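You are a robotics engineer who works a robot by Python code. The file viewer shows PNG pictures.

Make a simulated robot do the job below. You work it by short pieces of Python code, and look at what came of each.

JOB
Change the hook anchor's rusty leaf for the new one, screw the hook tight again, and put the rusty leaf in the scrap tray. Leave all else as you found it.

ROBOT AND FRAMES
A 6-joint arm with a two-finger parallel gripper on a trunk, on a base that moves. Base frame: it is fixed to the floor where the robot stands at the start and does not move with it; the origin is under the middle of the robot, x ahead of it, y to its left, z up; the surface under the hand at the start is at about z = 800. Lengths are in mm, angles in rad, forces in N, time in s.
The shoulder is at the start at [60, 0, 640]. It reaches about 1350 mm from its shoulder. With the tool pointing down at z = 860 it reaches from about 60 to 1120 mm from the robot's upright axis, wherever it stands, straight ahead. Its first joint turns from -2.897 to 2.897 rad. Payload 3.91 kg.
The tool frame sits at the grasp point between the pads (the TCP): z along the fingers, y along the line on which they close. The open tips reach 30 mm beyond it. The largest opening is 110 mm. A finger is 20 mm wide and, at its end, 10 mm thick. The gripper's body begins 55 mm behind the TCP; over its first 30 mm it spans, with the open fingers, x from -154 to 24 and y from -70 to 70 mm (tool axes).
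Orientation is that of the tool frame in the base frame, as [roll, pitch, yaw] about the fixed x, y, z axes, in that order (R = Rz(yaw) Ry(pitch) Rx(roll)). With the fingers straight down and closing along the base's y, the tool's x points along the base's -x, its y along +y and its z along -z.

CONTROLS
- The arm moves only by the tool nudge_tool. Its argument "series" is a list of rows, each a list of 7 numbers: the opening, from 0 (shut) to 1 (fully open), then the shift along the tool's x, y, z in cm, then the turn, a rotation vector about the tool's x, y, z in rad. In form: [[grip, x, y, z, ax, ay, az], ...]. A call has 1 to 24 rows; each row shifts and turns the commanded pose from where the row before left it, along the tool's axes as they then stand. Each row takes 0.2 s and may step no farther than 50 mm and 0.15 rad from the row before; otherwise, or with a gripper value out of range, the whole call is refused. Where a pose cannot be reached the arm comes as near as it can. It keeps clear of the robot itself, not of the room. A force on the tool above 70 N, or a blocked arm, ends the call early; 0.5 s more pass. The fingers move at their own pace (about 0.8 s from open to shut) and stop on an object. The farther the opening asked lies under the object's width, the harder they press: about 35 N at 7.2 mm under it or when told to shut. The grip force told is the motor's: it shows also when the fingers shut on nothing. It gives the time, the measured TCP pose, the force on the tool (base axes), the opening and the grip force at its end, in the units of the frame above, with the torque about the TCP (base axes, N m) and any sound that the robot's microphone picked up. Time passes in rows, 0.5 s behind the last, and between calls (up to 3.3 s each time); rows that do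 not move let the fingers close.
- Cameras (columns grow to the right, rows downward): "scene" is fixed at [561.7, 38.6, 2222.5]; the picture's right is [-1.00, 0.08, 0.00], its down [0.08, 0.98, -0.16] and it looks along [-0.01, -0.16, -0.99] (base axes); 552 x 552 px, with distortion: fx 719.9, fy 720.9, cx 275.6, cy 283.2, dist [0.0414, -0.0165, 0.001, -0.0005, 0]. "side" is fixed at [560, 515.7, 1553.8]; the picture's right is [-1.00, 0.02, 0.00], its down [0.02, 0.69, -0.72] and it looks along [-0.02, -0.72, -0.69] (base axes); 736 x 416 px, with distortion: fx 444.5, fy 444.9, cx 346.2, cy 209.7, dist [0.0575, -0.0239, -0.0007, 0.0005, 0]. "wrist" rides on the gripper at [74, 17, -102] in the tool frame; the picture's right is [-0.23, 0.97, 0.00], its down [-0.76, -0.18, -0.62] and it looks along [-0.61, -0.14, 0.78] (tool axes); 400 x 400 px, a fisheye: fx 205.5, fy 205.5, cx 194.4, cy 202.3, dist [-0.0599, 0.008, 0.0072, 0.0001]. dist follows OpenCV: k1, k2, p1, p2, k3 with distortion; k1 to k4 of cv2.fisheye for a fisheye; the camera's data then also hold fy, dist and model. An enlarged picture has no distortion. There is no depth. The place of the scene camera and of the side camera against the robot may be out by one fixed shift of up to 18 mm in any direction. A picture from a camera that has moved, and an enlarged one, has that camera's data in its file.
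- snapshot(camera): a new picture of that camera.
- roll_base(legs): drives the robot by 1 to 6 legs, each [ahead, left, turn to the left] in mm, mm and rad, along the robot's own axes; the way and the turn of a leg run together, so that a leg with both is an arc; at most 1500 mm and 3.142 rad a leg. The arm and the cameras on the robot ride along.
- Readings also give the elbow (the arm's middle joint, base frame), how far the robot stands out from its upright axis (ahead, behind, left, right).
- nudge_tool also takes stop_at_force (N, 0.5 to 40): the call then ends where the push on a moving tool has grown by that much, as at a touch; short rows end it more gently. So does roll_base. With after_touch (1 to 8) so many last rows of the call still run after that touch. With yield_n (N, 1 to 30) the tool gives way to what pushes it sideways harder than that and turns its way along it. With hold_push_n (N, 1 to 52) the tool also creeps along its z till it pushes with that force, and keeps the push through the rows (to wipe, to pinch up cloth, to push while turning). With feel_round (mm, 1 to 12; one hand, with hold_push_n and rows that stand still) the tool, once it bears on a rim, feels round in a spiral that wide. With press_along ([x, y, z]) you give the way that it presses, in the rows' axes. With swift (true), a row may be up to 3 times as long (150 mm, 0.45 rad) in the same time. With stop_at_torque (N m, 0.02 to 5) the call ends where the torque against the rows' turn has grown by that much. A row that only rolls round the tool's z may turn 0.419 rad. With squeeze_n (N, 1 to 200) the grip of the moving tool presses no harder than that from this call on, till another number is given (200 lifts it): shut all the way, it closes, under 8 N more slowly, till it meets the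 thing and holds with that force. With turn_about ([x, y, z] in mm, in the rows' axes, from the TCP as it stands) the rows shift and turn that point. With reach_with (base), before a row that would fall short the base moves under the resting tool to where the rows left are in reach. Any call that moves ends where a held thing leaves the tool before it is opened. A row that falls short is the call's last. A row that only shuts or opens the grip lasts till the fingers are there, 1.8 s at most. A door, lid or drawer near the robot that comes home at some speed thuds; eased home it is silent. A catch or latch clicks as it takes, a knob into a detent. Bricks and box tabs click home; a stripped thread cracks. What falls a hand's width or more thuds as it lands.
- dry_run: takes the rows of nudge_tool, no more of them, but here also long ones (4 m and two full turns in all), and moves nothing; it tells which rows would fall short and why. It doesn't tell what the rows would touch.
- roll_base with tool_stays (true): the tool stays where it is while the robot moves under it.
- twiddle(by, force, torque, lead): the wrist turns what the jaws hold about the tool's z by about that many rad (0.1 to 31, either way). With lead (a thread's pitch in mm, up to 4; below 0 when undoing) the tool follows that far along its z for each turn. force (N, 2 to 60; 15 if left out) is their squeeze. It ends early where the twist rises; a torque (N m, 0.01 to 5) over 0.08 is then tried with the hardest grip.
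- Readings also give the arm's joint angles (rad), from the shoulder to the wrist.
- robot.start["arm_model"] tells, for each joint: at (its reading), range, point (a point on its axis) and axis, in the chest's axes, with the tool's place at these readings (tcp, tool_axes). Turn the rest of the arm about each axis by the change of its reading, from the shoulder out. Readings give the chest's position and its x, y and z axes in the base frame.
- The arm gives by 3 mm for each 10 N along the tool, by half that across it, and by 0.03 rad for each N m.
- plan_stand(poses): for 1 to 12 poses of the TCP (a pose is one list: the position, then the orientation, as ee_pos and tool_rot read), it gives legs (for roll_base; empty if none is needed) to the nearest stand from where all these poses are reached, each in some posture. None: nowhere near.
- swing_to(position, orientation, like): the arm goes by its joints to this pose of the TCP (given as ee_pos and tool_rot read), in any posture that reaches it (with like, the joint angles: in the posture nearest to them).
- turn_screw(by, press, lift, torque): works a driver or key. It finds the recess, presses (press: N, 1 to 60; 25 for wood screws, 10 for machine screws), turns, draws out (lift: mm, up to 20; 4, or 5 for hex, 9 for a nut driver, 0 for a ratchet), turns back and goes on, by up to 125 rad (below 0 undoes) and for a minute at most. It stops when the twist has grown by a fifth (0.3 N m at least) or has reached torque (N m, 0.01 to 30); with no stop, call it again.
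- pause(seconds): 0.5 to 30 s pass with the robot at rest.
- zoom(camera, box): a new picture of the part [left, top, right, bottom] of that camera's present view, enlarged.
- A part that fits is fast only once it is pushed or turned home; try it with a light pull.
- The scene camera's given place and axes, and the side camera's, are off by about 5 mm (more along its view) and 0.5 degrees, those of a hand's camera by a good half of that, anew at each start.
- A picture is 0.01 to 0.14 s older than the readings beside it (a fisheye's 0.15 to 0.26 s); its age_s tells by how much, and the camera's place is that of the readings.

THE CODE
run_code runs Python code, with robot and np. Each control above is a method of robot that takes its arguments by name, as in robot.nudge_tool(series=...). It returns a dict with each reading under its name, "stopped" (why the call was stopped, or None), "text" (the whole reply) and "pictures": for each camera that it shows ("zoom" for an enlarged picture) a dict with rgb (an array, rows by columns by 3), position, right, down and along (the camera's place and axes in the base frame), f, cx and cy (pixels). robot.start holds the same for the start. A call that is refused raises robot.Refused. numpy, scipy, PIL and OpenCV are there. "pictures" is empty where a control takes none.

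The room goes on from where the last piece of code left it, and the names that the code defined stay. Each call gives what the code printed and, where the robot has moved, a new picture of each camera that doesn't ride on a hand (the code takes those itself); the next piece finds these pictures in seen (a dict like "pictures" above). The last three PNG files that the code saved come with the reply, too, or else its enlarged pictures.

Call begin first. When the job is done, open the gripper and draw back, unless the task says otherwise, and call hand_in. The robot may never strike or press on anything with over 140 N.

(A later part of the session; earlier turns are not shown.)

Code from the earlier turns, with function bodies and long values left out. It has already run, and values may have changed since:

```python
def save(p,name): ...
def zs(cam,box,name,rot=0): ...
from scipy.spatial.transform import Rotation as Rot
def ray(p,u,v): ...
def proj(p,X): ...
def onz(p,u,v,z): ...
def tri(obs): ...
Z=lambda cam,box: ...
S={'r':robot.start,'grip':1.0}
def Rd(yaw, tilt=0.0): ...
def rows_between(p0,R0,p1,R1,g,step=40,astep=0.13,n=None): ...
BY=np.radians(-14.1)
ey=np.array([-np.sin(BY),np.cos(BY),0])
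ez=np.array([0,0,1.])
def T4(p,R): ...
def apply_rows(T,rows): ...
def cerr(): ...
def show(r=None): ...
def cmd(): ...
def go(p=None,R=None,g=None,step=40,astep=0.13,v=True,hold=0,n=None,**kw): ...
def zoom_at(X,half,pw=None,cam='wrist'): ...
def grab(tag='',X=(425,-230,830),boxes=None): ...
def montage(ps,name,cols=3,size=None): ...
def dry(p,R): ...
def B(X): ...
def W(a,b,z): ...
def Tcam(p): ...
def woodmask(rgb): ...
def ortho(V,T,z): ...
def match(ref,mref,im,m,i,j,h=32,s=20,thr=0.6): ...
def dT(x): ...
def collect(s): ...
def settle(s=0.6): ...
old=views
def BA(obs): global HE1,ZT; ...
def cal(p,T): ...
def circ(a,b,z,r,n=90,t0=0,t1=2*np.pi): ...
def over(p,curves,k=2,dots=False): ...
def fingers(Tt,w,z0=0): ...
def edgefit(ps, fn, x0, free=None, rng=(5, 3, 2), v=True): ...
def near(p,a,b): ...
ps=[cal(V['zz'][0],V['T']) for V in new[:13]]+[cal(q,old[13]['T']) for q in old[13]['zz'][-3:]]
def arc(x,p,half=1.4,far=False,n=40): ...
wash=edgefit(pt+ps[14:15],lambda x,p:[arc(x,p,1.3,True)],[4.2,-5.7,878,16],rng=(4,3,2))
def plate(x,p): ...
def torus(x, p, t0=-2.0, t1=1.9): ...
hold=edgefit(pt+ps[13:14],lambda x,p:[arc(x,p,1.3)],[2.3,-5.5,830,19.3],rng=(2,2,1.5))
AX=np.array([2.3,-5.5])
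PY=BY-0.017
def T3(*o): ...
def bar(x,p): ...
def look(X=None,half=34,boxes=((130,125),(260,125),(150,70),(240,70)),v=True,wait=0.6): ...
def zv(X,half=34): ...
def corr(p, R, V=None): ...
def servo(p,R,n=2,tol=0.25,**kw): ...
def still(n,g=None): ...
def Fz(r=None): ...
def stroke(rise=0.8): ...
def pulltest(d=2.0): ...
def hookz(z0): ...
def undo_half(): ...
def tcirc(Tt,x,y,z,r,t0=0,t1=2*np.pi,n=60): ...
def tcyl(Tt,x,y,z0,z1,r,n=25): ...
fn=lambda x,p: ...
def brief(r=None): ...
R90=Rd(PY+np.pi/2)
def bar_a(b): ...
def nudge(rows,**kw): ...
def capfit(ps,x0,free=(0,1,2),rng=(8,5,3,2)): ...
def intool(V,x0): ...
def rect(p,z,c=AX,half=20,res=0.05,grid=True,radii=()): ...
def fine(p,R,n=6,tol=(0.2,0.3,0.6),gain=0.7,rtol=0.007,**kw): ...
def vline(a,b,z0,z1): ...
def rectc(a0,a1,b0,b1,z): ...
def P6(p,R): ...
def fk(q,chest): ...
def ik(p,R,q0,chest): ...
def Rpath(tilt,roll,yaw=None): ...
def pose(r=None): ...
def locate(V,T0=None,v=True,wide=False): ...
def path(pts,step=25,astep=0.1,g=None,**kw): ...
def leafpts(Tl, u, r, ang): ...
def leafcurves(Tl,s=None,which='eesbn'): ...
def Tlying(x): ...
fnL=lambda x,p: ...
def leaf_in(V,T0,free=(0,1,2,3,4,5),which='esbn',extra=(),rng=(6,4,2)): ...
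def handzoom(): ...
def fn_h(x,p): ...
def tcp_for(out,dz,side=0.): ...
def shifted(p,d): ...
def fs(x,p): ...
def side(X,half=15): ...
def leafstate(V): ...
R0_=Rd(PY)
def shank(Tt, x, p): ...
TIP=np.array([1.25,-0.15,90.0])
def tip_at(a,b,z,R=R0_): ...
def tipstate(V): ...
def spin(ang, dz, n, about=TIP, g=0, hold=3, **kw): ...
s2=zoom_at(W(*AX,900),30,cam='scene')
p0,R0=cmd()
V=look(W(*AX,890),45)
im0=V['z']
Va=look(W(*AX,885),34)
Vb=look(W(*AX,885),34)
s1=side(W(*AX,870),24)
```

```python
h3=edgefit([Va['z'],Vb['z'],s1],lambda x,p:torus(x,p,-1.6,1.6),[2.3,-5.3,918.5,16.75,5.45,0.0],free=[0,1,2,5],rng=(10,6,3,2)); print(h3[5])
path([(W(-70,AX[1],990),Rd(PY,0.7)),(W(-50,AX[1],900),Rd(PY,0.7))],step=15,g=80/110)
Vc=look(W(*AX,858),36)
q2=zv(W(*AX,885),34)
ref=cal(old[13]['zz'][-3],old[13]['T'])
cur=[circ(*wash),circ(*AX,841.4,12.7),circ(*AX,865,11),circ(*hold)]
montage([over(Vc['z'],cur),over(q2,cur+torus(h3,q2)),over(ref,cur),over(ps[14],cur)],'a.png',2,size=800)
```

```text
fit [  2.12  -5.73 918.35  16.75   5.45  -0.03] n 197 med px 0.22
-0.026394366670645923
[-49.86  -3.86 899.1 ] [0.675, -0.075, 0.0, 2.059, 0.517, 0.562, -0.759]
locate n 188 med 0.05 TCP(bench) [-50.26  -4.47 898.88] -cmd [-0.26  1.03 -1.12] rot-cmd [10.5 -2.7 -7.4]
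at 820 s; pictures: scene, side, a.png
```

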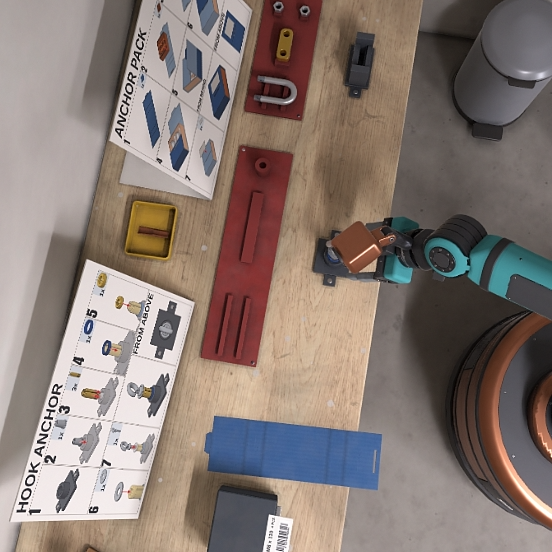

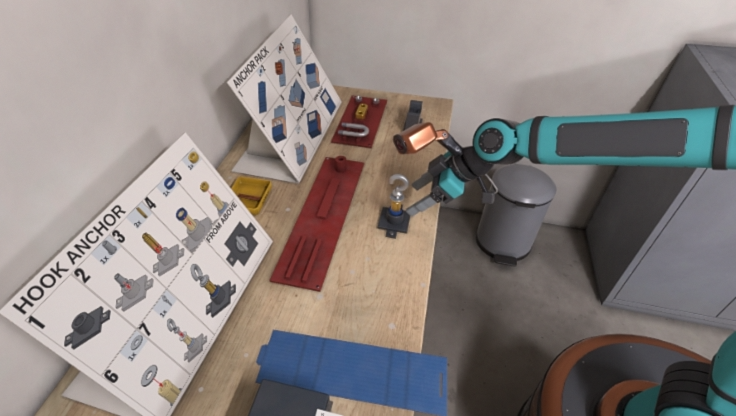

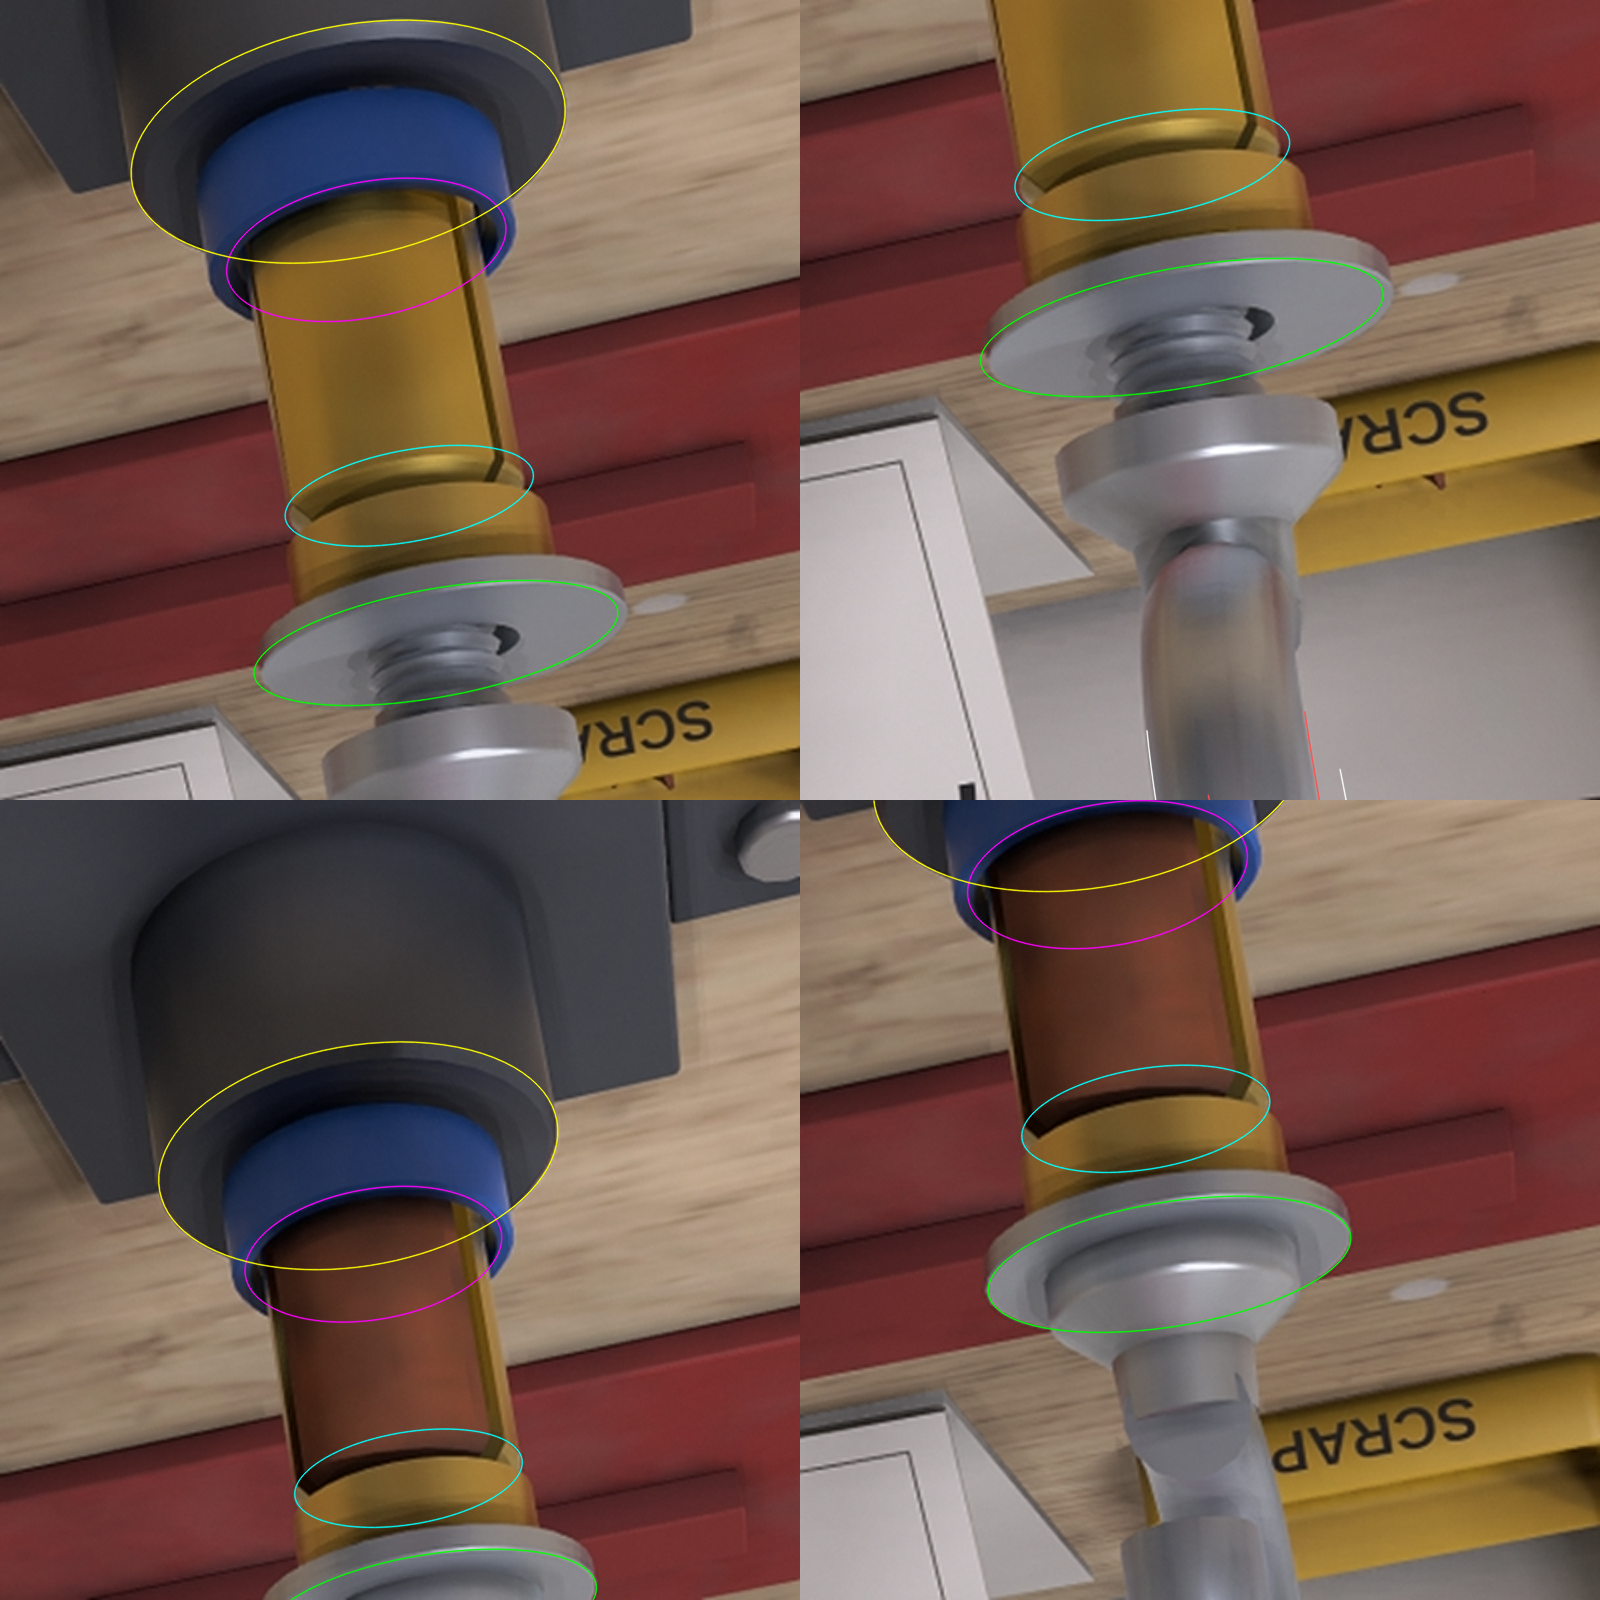

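```python
path([(W(-70,AX[1],990),Rd(PY,0.7)),(W(*AX,990),Rd(PY))],step=15)
V=look()
RH=Rd(BY+h3[5])
go(*corr(W(2.25,-5.6,960),RH),g=36/110,step=10,v=False)
V=look()
go(*corr(W(2.25,-5.6,932),RH),step=5,v=False,stop_at_force=4)
V=fine(W(2.25,-5.6,929.5),RH,tol=(0.3,0.3,0.8),gain=0.6,n=6,rtol=0.006)
nudge(still(2,15/110)); nudge(still(5,0)); brief()
assert 9.5<S['r']['gripper_width']<11.5
Z0=np.zeros(3)
nudge([[0,0,0,0.04,0,0,0]]*2+still(3)); brief()
for i in range(4):
    spin(0.06,0.02,2,about=Z0,stop_at_torque=0.35); brief()
    if S['r']['stopped'] or S['r']['gripper_width']>11.5 or abs(S['r']['ft_torque'][2])>0.35: break
```

```text
[  1.54  -6.93 990.  ] [0.574, 0.164, 0.0, 1.525, 0.012, 1.447, -0.304]
locate n 281 med 0.02 TCP(bench) [  1.21  -5.85 989.12] -cmd [-1.09 -0.35 -0.88] rot-cmd [ 9.  -7.1 -9.8]
locate n 238 med 0.02 TCP(bench) [  2.56  -5.27 959.81] -cmd [-0.79 -0.02 -1.07] rot-cmd [11.7 -5.1 -6.3]
  e [0.44 0.33 2.99] [2.8 2.2 3.5]
  e [0.4  0.61 0.86] [3.  2.3 3.5]
  e [-0.49 -0.39  0.34] [3.  2.2 3.5]
  e [-0.49 -0.38  0.34] [2.9 2.1 3.5]
  e [ 0.47 -0.    0.36] [3.  2.2 3.5]
  e [0.48 0.05 0.21] [3.  2.2 3.5]
  e [-0.55  0.05  0.69] [2.9 2.2 3.5]
B [  2.1  -7.1 928.7] yaw -0.006 F(a,b,z) [ 0.1 -0.3 -0.1] T [-0.02, 0.01, 0.0] w 11.1 ff 34.8  
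B [  2.1  -7.1 928.7] yaw -0.006 F(a,b,z) [ 0.1 -0.3  0.9] T [-0.04, 0.01, 0.0] w 11.1 ff 35.4  
B [  2.5  -6.9 928.7] yaw -0.066 F(a,b,z) [-0.9 -0.4  1.9] T [0.0, 0.12, -0.04] w 11.1 ff 34.8  
B [  2.2  -6.9 928.7] yaw -0.126 F(a,b,z) [-0.2 -0.5  1.6] T [-0.05, -0.02, 0.01] w 11.1 ff 35.0  
B [  2.3  -6.7 928.7] yaw -0.188 F(a,b,z) [ 0.3 -0.1  1.4] T [-0.03, 0.01, 0.01] w 11.1 ff 34.9  
B [  2.5  -6.9 928.7] yaw -0.246 F(a,b,z) [0.1 0.2 1.4] T [0.03, -0.02, 0.01] w 11.1 ff 35.2
at 842 s; pictures: scene, side, 2128_zoom.png, 2129_zoom.png, 2130_zoom.png
```

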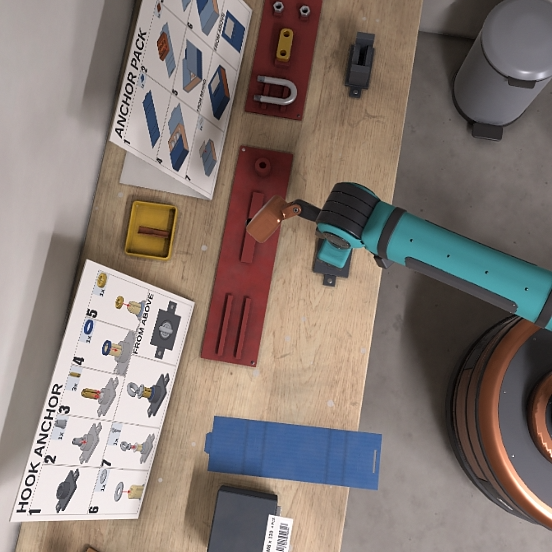

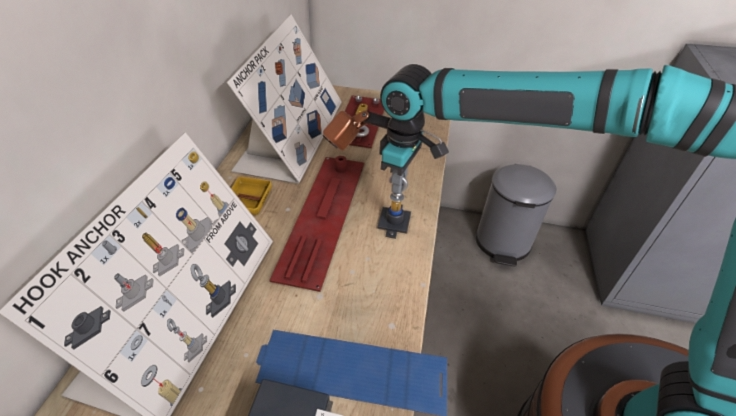

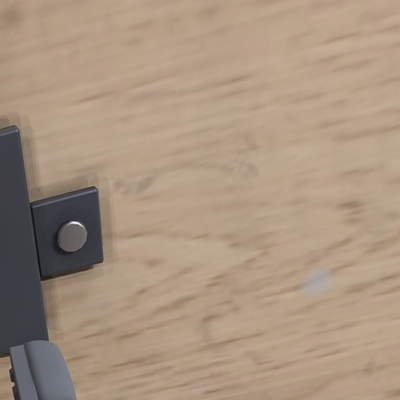

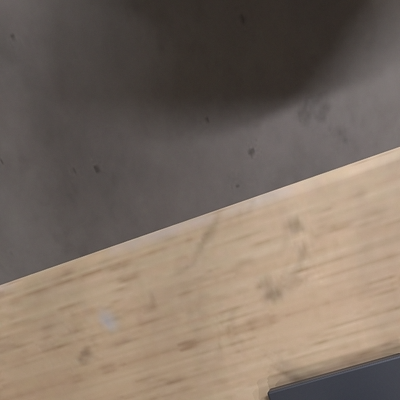

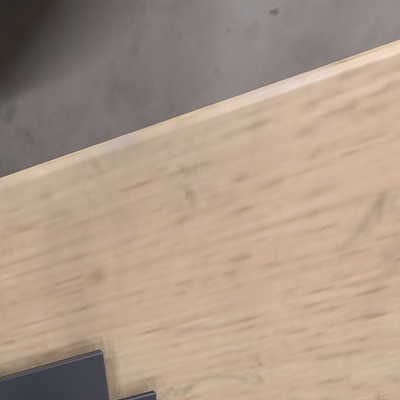

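```python
def yawnow():
    p,R=cmd(); return (np.arctan2(-R[1,0],-R[0,0])-PY+np.pi)%(2*np.pi)-np.pi
def turn_in(total,tq=0.25,stepa=0.1,chunk=8):
    left=total
    while left>1e-3:
        a=min(left,stepa*chunk); n=int(np.ceil(a/stepa-1e-6))
        r=spin(a,a*1.75/2/np.pi,n,about=Z0,hold=0,stop_at_torque=tq); left-=a
        if r['stopped'] or r['gripper_width']>11.8 or abs(r['ft_torque'][2])>tq or np.hypot(*r['force'][:2])>8:
            brief(); return False
    return True
def release_measure(z0):
    g=64/110
    nudge(still(2,g)); assert S['r']['gripper_width']>58
    go(None,Rd(PY)@Rot.from_rotvec([0,0,0]).as_matrix() if False else cmd()[1]@Rot.from_rotvec([0,0,yawnow()]).as_matrix(),astep=0.14,v=False)
    h,V=hookz(z0); print('   eye',h[:3],'yaw %.3f'%h[5]); return h
ok=turn_in(np.pi/2+yawnow()); nudge(still(3)); brief(); S['in']=0.25
assert ok
h=release_measure(918.0); HI=[(0.25,h[2])]
def half_in(tq=0.25):
    g=64/110
    p,R=corr(W(*AX,HI[-1][1]+11.0),Rd(PY)); go(p,R,v=False)
    nudge([[g,0,0,0,0,0,-np.pi/10]]*5+still(2,g))
    nudge(still(2,15/110)); nudge(still(4,0)); assert 9.5<S['r']['gripper_width']<11.8
    nudge([[0,0,0,0.04,0,0,0]])
    if not turn_in(np.pi,tq): return False
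    nudge(still(3)); brief(); S['in']+=0.5
    h=release_measure(HI[-1][1]-0.8); HI.append((S['in'],h[2])); return True
for i in range(2):
    if not half_in(): break
print(HI); montage([S['V']['z']],'a.png',1,size=700)
```

```text
B [  1.2  -5.3 930.6] yaw -1.574 F(a,b,z) [1.2 0.7 1.5] T [0.08, -0.26, -0.02] w 11.1 ff 35.0  
   eye [  2.3   -5.52 918.16] yaw 1.545
B [  2.6  -7.  928.8] yaw -1.569 F(a,b,z) [-0.3  1.1  0. ] T [0.15, 0.01, 0.0] w 11.0 ff 35.2  
   eye [  2.3   -5.39 917.33] yaw 1.547
B [  1.5  -6.1 927.6] yaw -1.569 F(a,b,z) [ 0.3 -0.2 -0.1] T [-0.03, -0.02, 0.01] w 10.8 ff 35.1  
   eye [  2.3   -5.3  916.58] yaw 1.553
[(0.25, np.float64(918.1615410117423)), (0.75, np.float64(917.3296076043116)), (1.25, np.float64(916.5778035858277))]
at 888 s; pictures: scene, side, a.png
```

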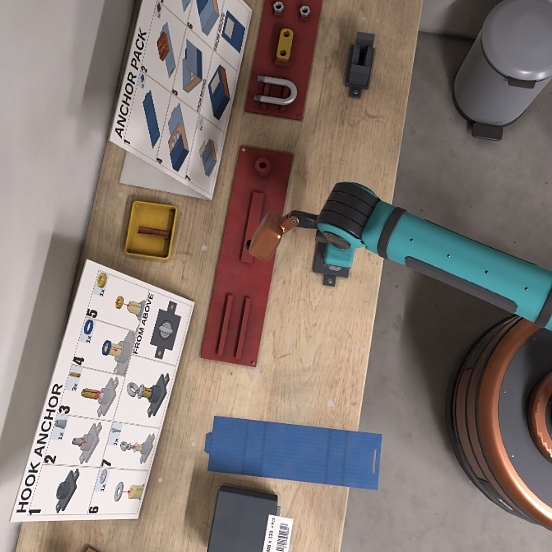

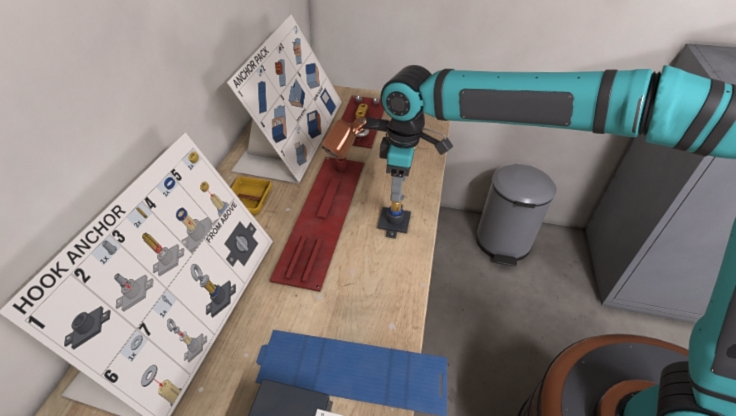

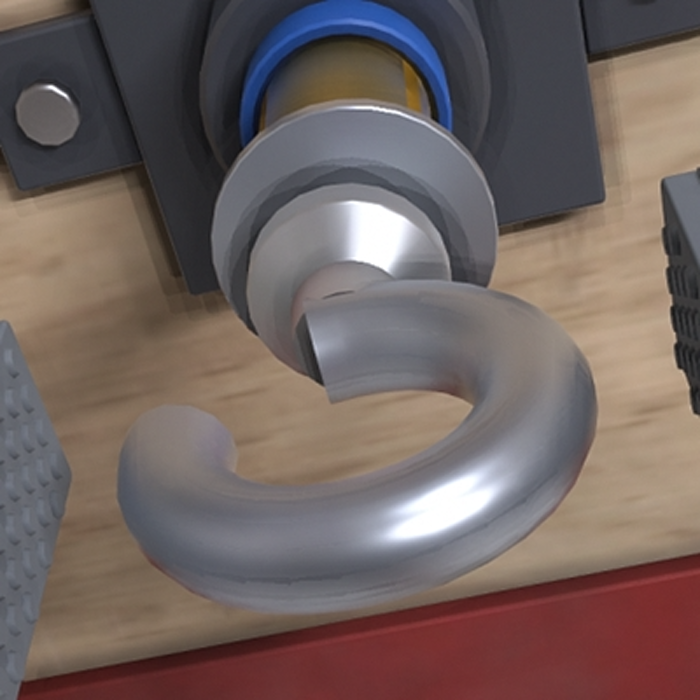

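```python
for i in range(7):
    if HI[-1][1]<911.0 or not half_in(): break
print([(a,round(float(b),2)) for a,b in HI]); montage([S['V']['z']],'a.png',1,size=700)
```

```text
B [  1.5  -6.  927.1] yaw -1.571 F(a,b,z) [-0.8 -0.5  0. ] T [-0.02, 0.14, -0.01] w 10.9 ff 35.6  
   eye [  2.3   -5.35 915.65] yaw 1.549
B [  2.7  -5.7 926. ] yaw -1.570 F(a,b,z) [ 0.1  0.7 -0.2] T [0.1, -0.03, 0.01] w 10.7 ff 34.9  
   eye [  2.3   -5.36 914.81] yaw 1.552
B [  2.   -5.2 924.6] yaw -1.570 F(a,b,z) [-0.9 -0.6  0. ] T [0.0, 0.14, -0.02] w 10.8 ff 35.1  
   eye [  2.3   -5.36 913.95] yaw 1.550
B [  3.6  -5.7 923. ] yaw -1.574 F(a,b,z) [-0.2 -0.3  0.2] T [-0.04, 0.0, 0.06] w 10.6 ff 35.9  
   eye [  2.3   -5.37 912.97] yaw 1.555
B [  2.1  -5.6 924.1] yaw -1.570 F(a,b,z) [-0.2  2.4 -0.1] T [0.26, -0.05, 0.01] w 10.9 ff 34.9  
   eye [  2.3   -5.48 912.55] yaw 1.552
B [  4.4  -7.4 922.8] yaw -1.574 F(a,b,z) [-0.2  2.1  0.2] T [0.17, -0.07, 0.05] w 11.1 ff 34.9  
   eye [  2.3   -5.35 911.42] yaw 1.552
B [  1.8  -5.  920.4] yaw -1.568 F(a,b,z) [-0.  -0.4  0.1] T [-0.05, 0.0, 0.02] w 10.9 ff 35.3  
   eye [  2.3   -5.35 910.47] yaw 1.551
[(0.25, 918.16), (0.75, 917.33), (1.25, 916.58), (1.75, 915.65), (2.25, 914.81), (2.75, 913.95), (3.25, 912.97), (3.75, 912.55), (4.25, 911.42), (4.75, 910.47)]
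at 1017 s; pictures: scene, side, a.png
```

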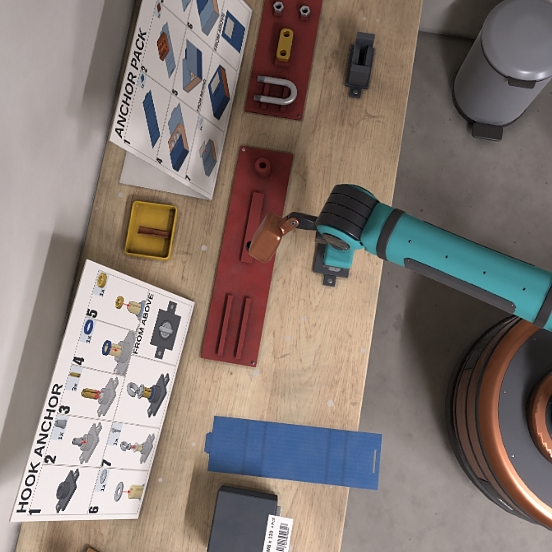

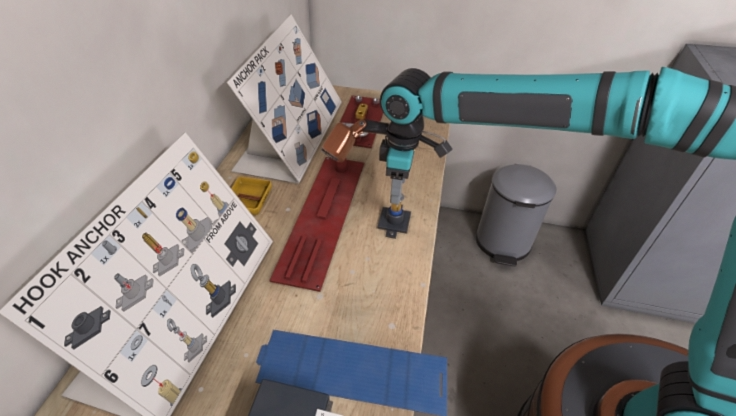

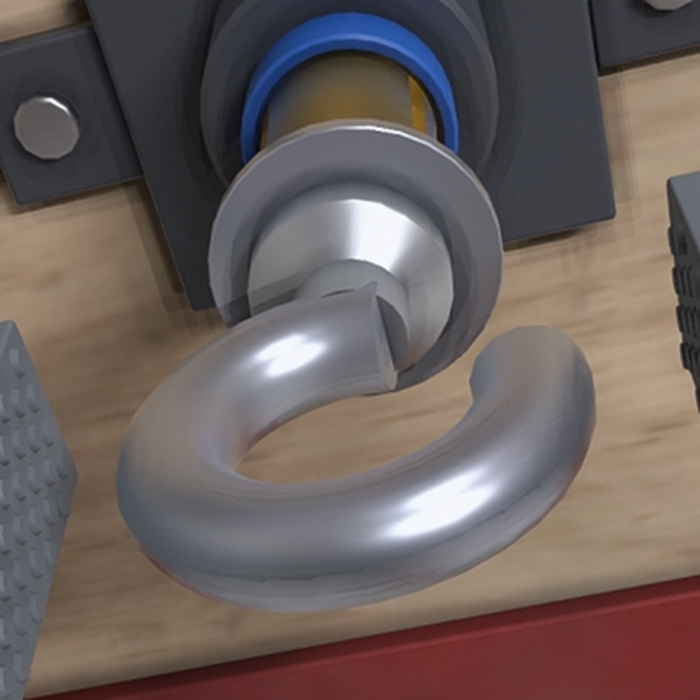

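```python
g=64/110
V=fine(W(*AX,921.3),Rd(PY),tol=(0.3,0.3,0.8),gain=0.6,n=3)
nudge([[g,0,0,0,0,0,-np.pi/10]]*5+still(2,g))
nudge(still(2,15/110)); nudge(still(4,0)); brief()
nudge([[0,0,0,0.03,0,0,0]])
def tz(n=3):
    return np.mean([robot.pause(seconds=0.5)['ft_torque'][2] for _ in range(n)])
done=False
for i in range(24):
    a=0.2 if yawnow()>0.5 else 0.08
    r=spin(a,a*1.75/2/np.pi,2,about=Z0,hold=2,stop_at_torque=0.2); brief()
    if r['stopped'] or r['gripper_width']>11.6 or r['ft_torque'][2]>0.2 or yawnow()<-1.5: break
```

```text
e [0.06 0.26 0.4 ] [ 2.2  2.8 -4.9]
B [  3.3  -6.  921.9] yaw 1.568 F(a,b,z) [ 0.3 -0.5  1.1] T [-0.01, -0.03, 0.0] w 11.1 ff 34.8  
B [  3.5  -5.9 921.8] yaw 1.369 F(a,b,z) [ 0.8 -0.5  1.9] T [-0.01, 0.0, 0.06] w 11.1 ff 34.8  
B [  3.6  -6.2 921.8] yaw 1.173 F(a,b,z) [0.2 0.5 2. ] T [-0.03, -0.01, 0.04] w 11.1 ff 35.7  
B [  2.1  -6.5 921.7] yaw 0.971 F(a,b,z) [0.5 0.9 1.6] T [0.09, 0.0, 0.09] w 11.1 ff 34.6  
B [  1.6  -6.3 921.6] yaw 0.769 F(a,b,z) [ 2.3 -0.6  1.4] T [-0.05, -0.15, 0.08] w 11.1 ff 35.0  
B [  1.6  -6.3 921.6] yaw 0.568 F(a,b,z) [ 1.  -0.1  1.1] T [-0.04, -0.04, 0.11] w 11.1 ff 34.6  
B [  1.8  -6.2 921.5] yaw 0.373 F(a,b,z) [ 0.9 -0.9  1.4] T [-0.04, 0.03, 0.14] w 11.1 ff 34.7  
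B [  1.8  -6.  921.5] yaw 0.294 F(a,b,z) [ 0.4 -0.4  1.6] T [-0.05, 0.01, 0.16] w 11.1 ff 35.4  
B [  1.9  -6.2 921.5] yaw 0.210 F(a,b,z) [0.3 0.6 1.8] T [-0.03, -0.01, 0.14] w 11.1 ff 35.1  
B [  1.9  -6.1 921.5] yaw 0.135 F(a,b,z) [-0.2 -0.5  1.5] T [-0.03, 0.0, 0.16] w 11.1 ff 35.1  
B [  1.9  -6.4 921.5] yaw 0.054 F(a,b,z) [-0.2  1.5  2. ] T [0.06, -0.05, 0.16] w 11.1 ff 34.6  
B [  1.9  -6.5 921.4] yaw -0.023 F(a,b,z) [0.2 0.1 2. ] T [-0.02, -0.04, 0.15] w 11.1 ff 34.8  
B [  2.   -6.4 921.4] yaw -0.108 F(a,b,z) [ 0.2 -0.2  0.2] T [-0.05, 0.0, 0.18] w 11.1 ff 35.3  
B [  2.   -6.2 921.4] yaw -0.182 F(a,b,z) [ 0.2 -0.9  1.1] T [-0.05, -0.02, 0.18] w 11.1 ff 34.6  
B [  2.   -6.2 921.4] yaw -0.262 F(a,b,z) [ 0.4 -1.   1.8] T [-0.07, -0.02, 0.17] w 11.1 ff 34.7  
B [  1.7  -6.2 921.4] yaw -0.347 F(a,b,z) [-0.9 -0.9 -0. ] T [-0.03, 0.17, 0.19] w 11.1 ff 34.7  
B [  1.7  -6.1 921.3] yaw -0.428 F(a,b,z) [-0.  -0.6  1.4] T [-0.04, -0.05, 0.14] w 11.1 ff 35.0  
B [  1.8  -6.2 921.3] yaw -0.506 F(a,b,z) [-0.1 -0.4  1.5] T [-0.05, -0.01, 0.11] w 11.1 ff 35.5  
B [  1.7  -6.1 921.3] yaw -0.588 F(a,b,z) [ 0.1 -0.6  1.9] T [-0.06, -0.04, 0.14] w 11.1 ff 34.6  
B [  1.8  -6.  921.3] yaw -0.667 F(a,b,z) [-0.1 -0.8  1.8] T [-0.03, -0.01, 0.17] w 11.1 ff 34.9  
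B [  1.8  -6.2 921.3] yaw -0.749 F(a,b,z) [-0.  -0.4  1.9] T [-0.06, -0.02, 0.12] w 11.1 ff 34.8  
B [  1.6  -6.1 921.3] yaw -0.769 F(a,b,z) [-0.   0.1 -0.3] T [-0.06, 0.03, -0.02] w 11.1 ff 35.2 stopped in row 3: the torque grew by the amount asked; the c
at 1043 s; pictures: scene, side, 2327_zoom.png, 2328_zoom.png, 2329_zoom.png
```

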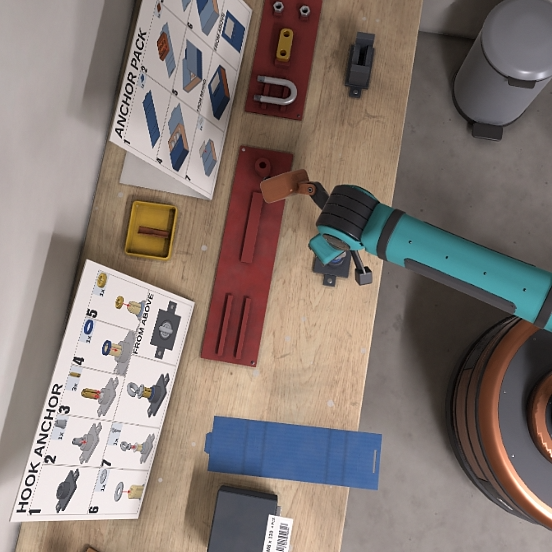

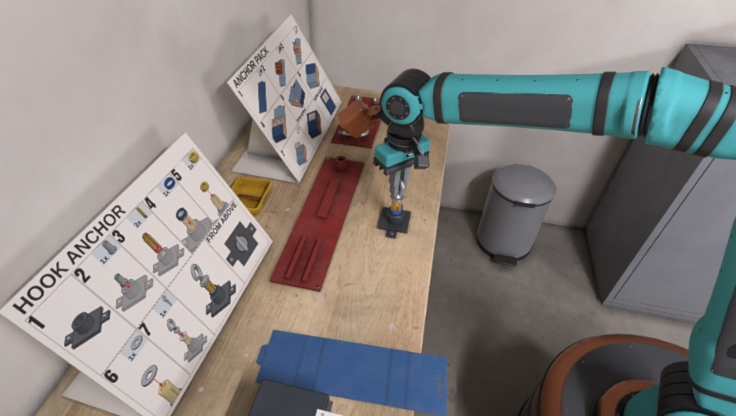

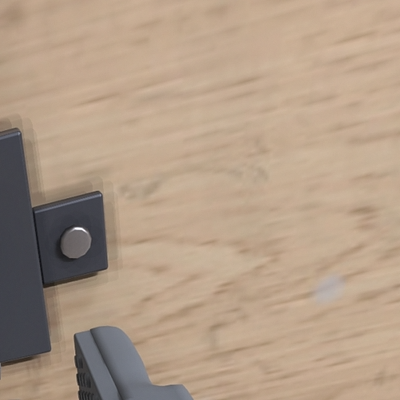

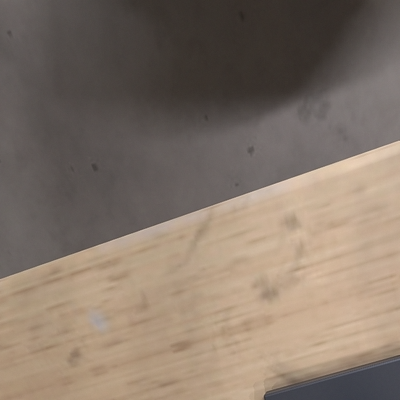

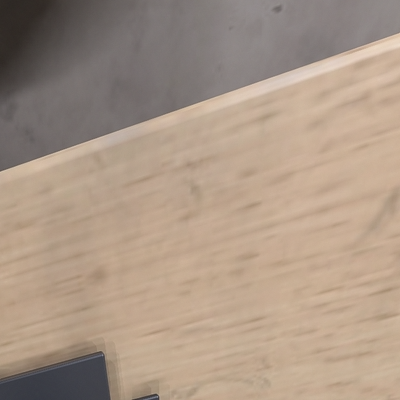

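```python
print(S['r']['text'].split('\n')[-2:])
for i in range(8):
    r=nudge([[0,0,0,0,0,0,0.012]]+still(3)); brief()
    if r['stopped'] or r['gripper_width']>11.8 or r['ft_torque'][2]>0.42: break
V=look(W(*AX,875),45)
montage([V['z'],side(W(*AX,865),24)],'a.png',2,size=800)
```

```text
['chest axes: [[1.0, -0.0014, -0.0035], [0.0014, 1.0, 0.0017], [0.0035, -0.0017, 1.0]]', 'stopped in row 3: the torque grew by the amount asked; the commanded pose is now the measured one']
B [  2.6  -5.2 921.6] yaw -0.785 F(a,b,z) [ 0.2 -0.4  0.3] T [-0.02, 0.01, 0.02] w 11.1 ff 34.3  
B [  2.6  -4.7 921.6] yaw -0.792 F(a,b,z) [ 0.7 -2.5 -0.2] T [-0.18, -0.06, 0.07] w 11.1 ff 34.8  
B [  2.3  -4.8 921.6] yaw -0.803 F(a,b,z) [ 0.1 -1.1 -0.1] T [-0.08, 0.01, 0.15] w 11.1 ff 34.7  
B [  2.5  -4.8 921.6] yaw -0.817 F(a,b,z) [ 0.5 -1.1 -0.1] T [-0.03, -0.03, 0.17] w 11.1 ff 34.8  
B [  2.5  -5.  921.6] yaw -0.832 F(a,b,z) [ 0.3 -0.5 -0. ] T [-0.07, -0.05, 0.21] w 11.1 ff 35.2  
B [  2.6  -4.9 921.6] yaw -0.842 F(a,b,z) [ 0.1 -0.8  0. ] T [-0.05, -0.03, 0.17] w 11.1 ff 35.5  
B [  2.7  -4.9 921.6] yaw -0.854 F(a,b,z) [-0.  -0.8  0.1] T [-0.05, -0.01, 0.19] w 11.1 ff 34.7  
B [  2.6  -4.8 921.6] yaw -0.859 F(a,b,z) [ 0.3 -0.6 -0.3] T [-0.06, -0.05, 0.11] w 11.1 ff 35.1  
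locate n 136 med 0.02 TCP(bench) [  2.46  -4.98 921.37] -cmd [0.83 1.11 0.07] rot-cmd [-4.5  1.6  5.1]
at 1052 s; pictures: scene, side, a.png
```

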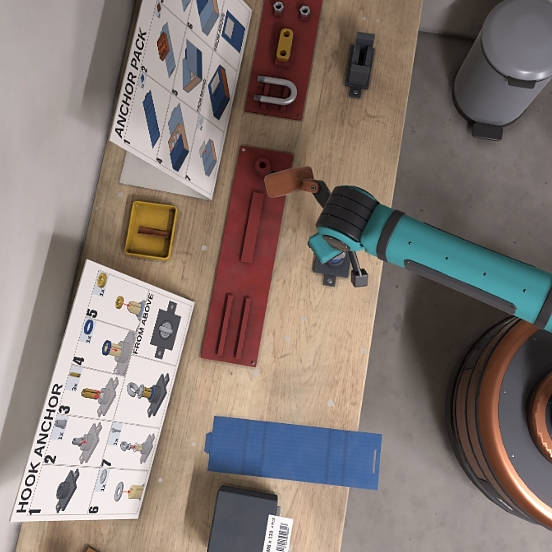

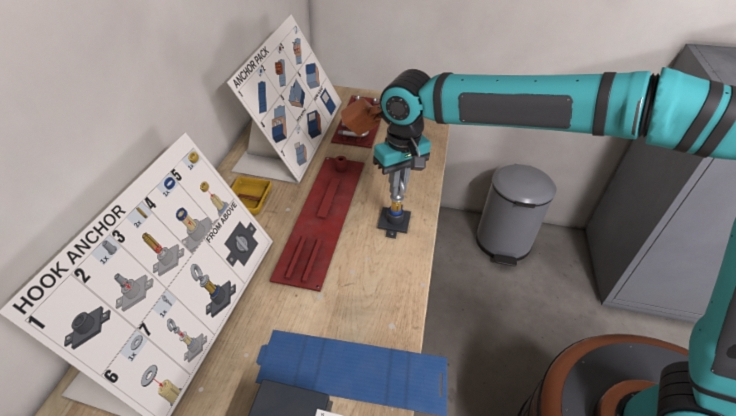

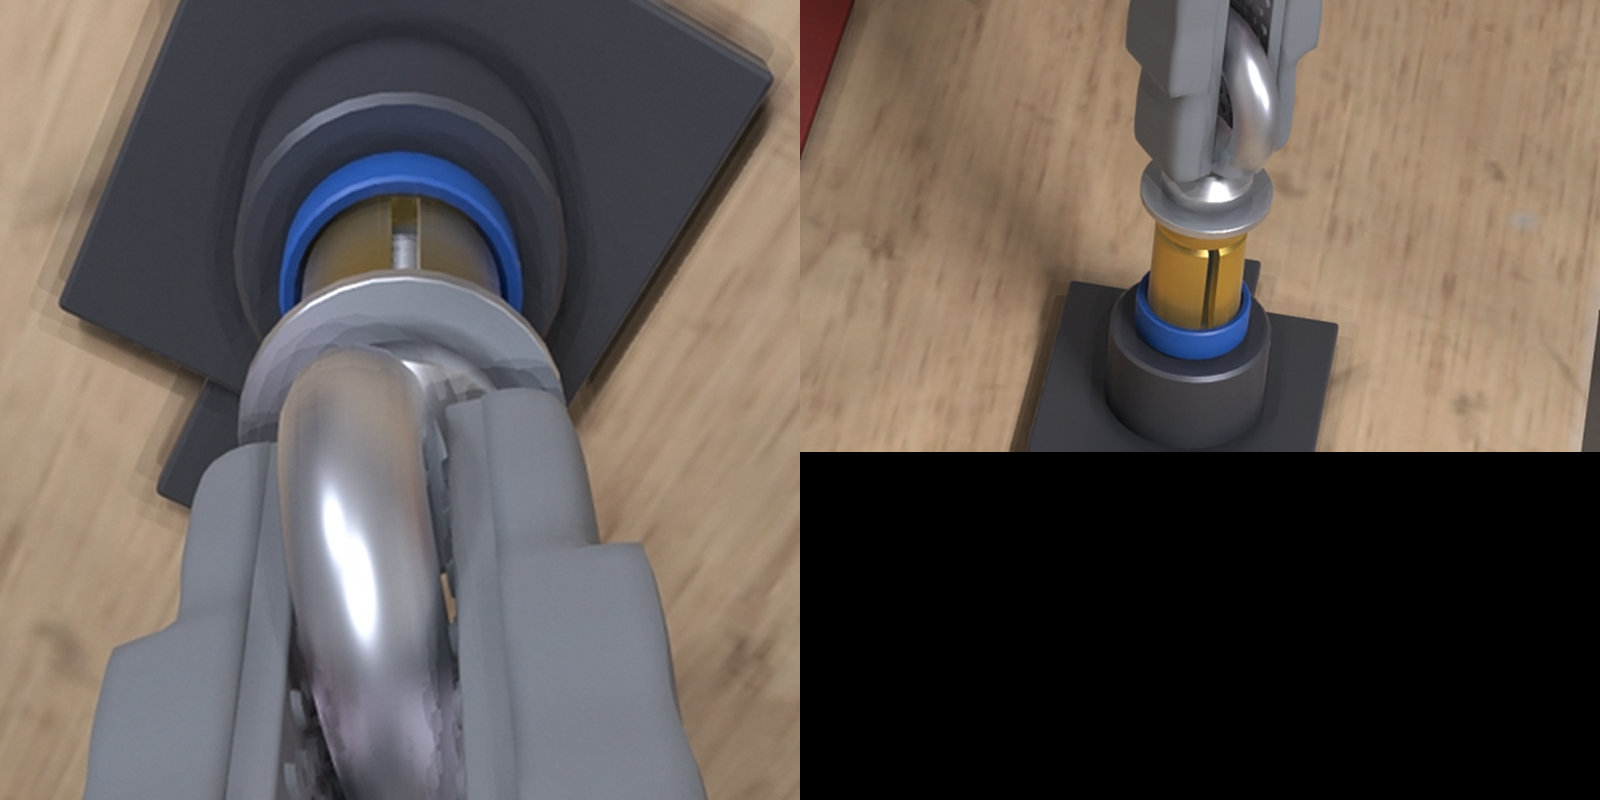

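```python
for i in range(10):
    a=min(0.075,yawnow()+np.pi/2)
    if a<0.005: break
    r=spin(a,a*1.75/2/np.pi,3,about=Z0,hold=2,stop_at_torque=0.35); brief()
    if r['stopped'] or r['gripper_width']>11.7 or r['ft_torque'][2]>0.42: break
print(yawnow())
```

```text
B [  2.5  -5.  921.6] yaw -0.939 F(a,b,z) [ 0.2 -0.7  0.5] T [-0.05, -0.01, 0.23] w 11.1 ff 34.5  
B [  2.7  -4.9 921.6] yaw -1.011 F(a,b,z) [ 0.1 -1.2 -0.2] T [-0.04, -0.01, 0.2] w 11.1 ff 35.3  
B [  2.6  -4.8 921.6] yaw -1.084 F(a,b,z) [ 0.1 -0.9  0.1] T [-0.02, 0.0, 0.27] w 11.1 ff 35.2  
B [  2.2  -4.8 921.6] yaw -1.161 F(a,b,z) [-0.4 -0.8 -0.1] T [0.0, 0.14, 0.24] w 11.1 ff 35.2  
B [  2.3  -4.8 921.6] yaw -1.236 F(a,b,z) [ 0.6 -1.  -0. ] T [-0.04, 0.02, 0.22] w 11.1 ff 35.0  
B [  2.4  -6.7 921.2] yaw -1.308 F(a,b,z) [-0.  -0.8  0.2] T [0.0, 0.0, 0.22] w 11.2 ff 34.7  
B [  2.2  -6.8 921.2] yaw -1.380 F(a,b,z) [ 0.7 -0.8  0.4] T [-0.02, 0.01, 0.25] w 11.2 ff 34.5  
B [  2.   -6.7 921.2] yaw -1.448 F(a,b,z) [-0.4 -0.9  0.1] T [0.01, 0.14, 0.57] w 11.1 ff 35.3  
-1.4645015057499995
at 1064 s; pictures: scene, side
```

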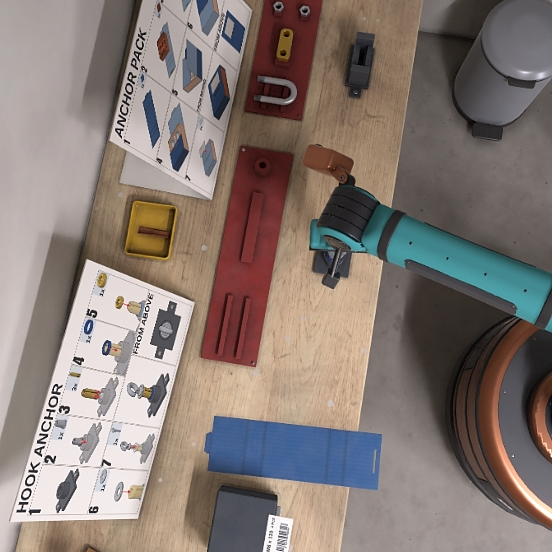

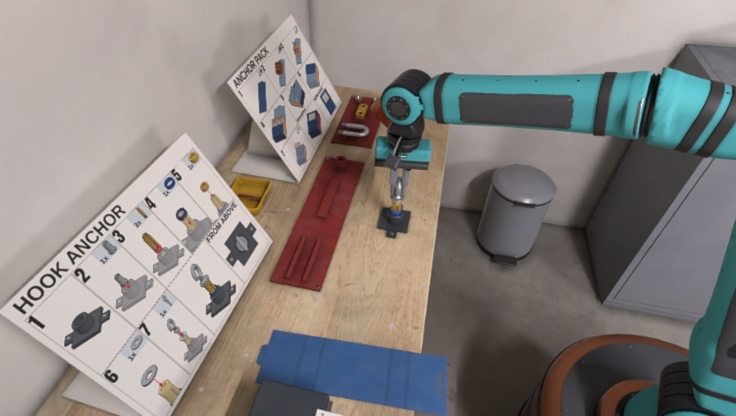

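```python
for i in range(2): settle(1.0); brief()
nudge([[0,0,0,0,0,0,-0.012]]+still(3)); brief()
nudge(still(2,16/110)); nudge(still(2,64/110)); brief()
p0,R0=cmd(); go(p0+70*ez,None,step=8,v=False,stop_at_force=4); brief()
Va=look(W(*AX,885),34)
path([(W(*AX,990),Rd(PY))],step=10)
Vb=look(W(*AX,885),34)
h4=edgefit([Va['z'],Vb['z']],lambda x,p:torus(x,p,-1.6,1.6),[2.3,-5.5,909.7,16.75,5.45,-1.46],free=[0,1,2,5],rng=(10,6,3,2))
path([(W(-70,AX[1],990),Rd(PY,0.7)),(W(-50,AX[1],900),Rd(PY,0.7))],step=15,g=80/110)
Vc=look(W(*AX,858),36); q2=zv(W(*AX,885),34)
path([(W(-70,AX[1],1000),Rd(PY,0.7)),(W(-70,AX[1],1040),Rd(PY))],step=15,g=1.0)
cur=[circ(*wash),circ(*AX,841.4,12.7),circ(*AX,865,11),circ(*hold)]
montage([over(Vc['z'],cur),over(q2,cur),over(Vb['z'],torus(h4,Vb['z'],-1.6,1.6)+[circ(*wash)]),side(W(*AX,865),28)],'a.png',2,size=800)
```

```text
B [  2.   -6.7 921.2] yaw -1.448 F(a,b,z) [-0.3 -0.9 -0.1] T [-0.05, 0.06, 0.56] w 11.1 ff 34.7  
B [  2.1  -6.7 921.2] yaw -1.449 F(a,b,z) [ 0.5 -0.8  0.2] T [-0.04, -0.01, 0.47] w 11.1 ff 35.6  
B [  2.1  -6.9 921.2] yaw -1.446 F(a,b,z) [ 0.8 -0.8 -0.1] T [-0.04, 0.01, 0.35] w 11.1 ff 35.0  
B [  2.3  -6.5 921. ] yaw -1.455 F(a,b,z) [-0.1 -0.1  0.2] T [0.03, -0.01, 0.02] w 63.7 ff 0.1  
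B [  1.9  -5.  992.9] yaw -1.455 F(a,b,z) [ 0.2 -0.7 -0.2] T [0.04, 0.01, 0.01] w 63.7 ff 0.1  
locate n 165 med 0.03 TCP(bench) [  1.68  -4.37 992.03] -cmd [0.05 1.72 0.89] rot-cmd [-0.9  2.1 -2.1]
[  2.55  -4.41 990.  ] [0.567, 0.166, 0.0, 1.522, 0.005, 1.449, -0.305]
locate n 289 med 0.03 TCP(bench) [  2.75  -4.1  990.62] -cmd [0.45 1.4  0.62] rot-cmd [ 2.2 -3.  -2.7]
fit [  2.48  -5.35 909.56  16.75   5.45  -1.41] n 164 med px 0.25
[-48.41  -3.91 900.  ] [0.674, -0.075, 0.0, 2.056, 0.508, 0.555, -0.761]
locate n 171 med 0.04 TCP(bench) [-48.51  -4.6  901.04] -cmd [1.49 0.9  1.04] rot-cmd [-4.1 -3.2 -4.1]
[ -69.92   -4.47 1040.1 ] [0.602, 0.051, 0.0, 1.573, 0.002, 1.513, -0.337]
at 1086 s; pictures: scene, side, a.png
```

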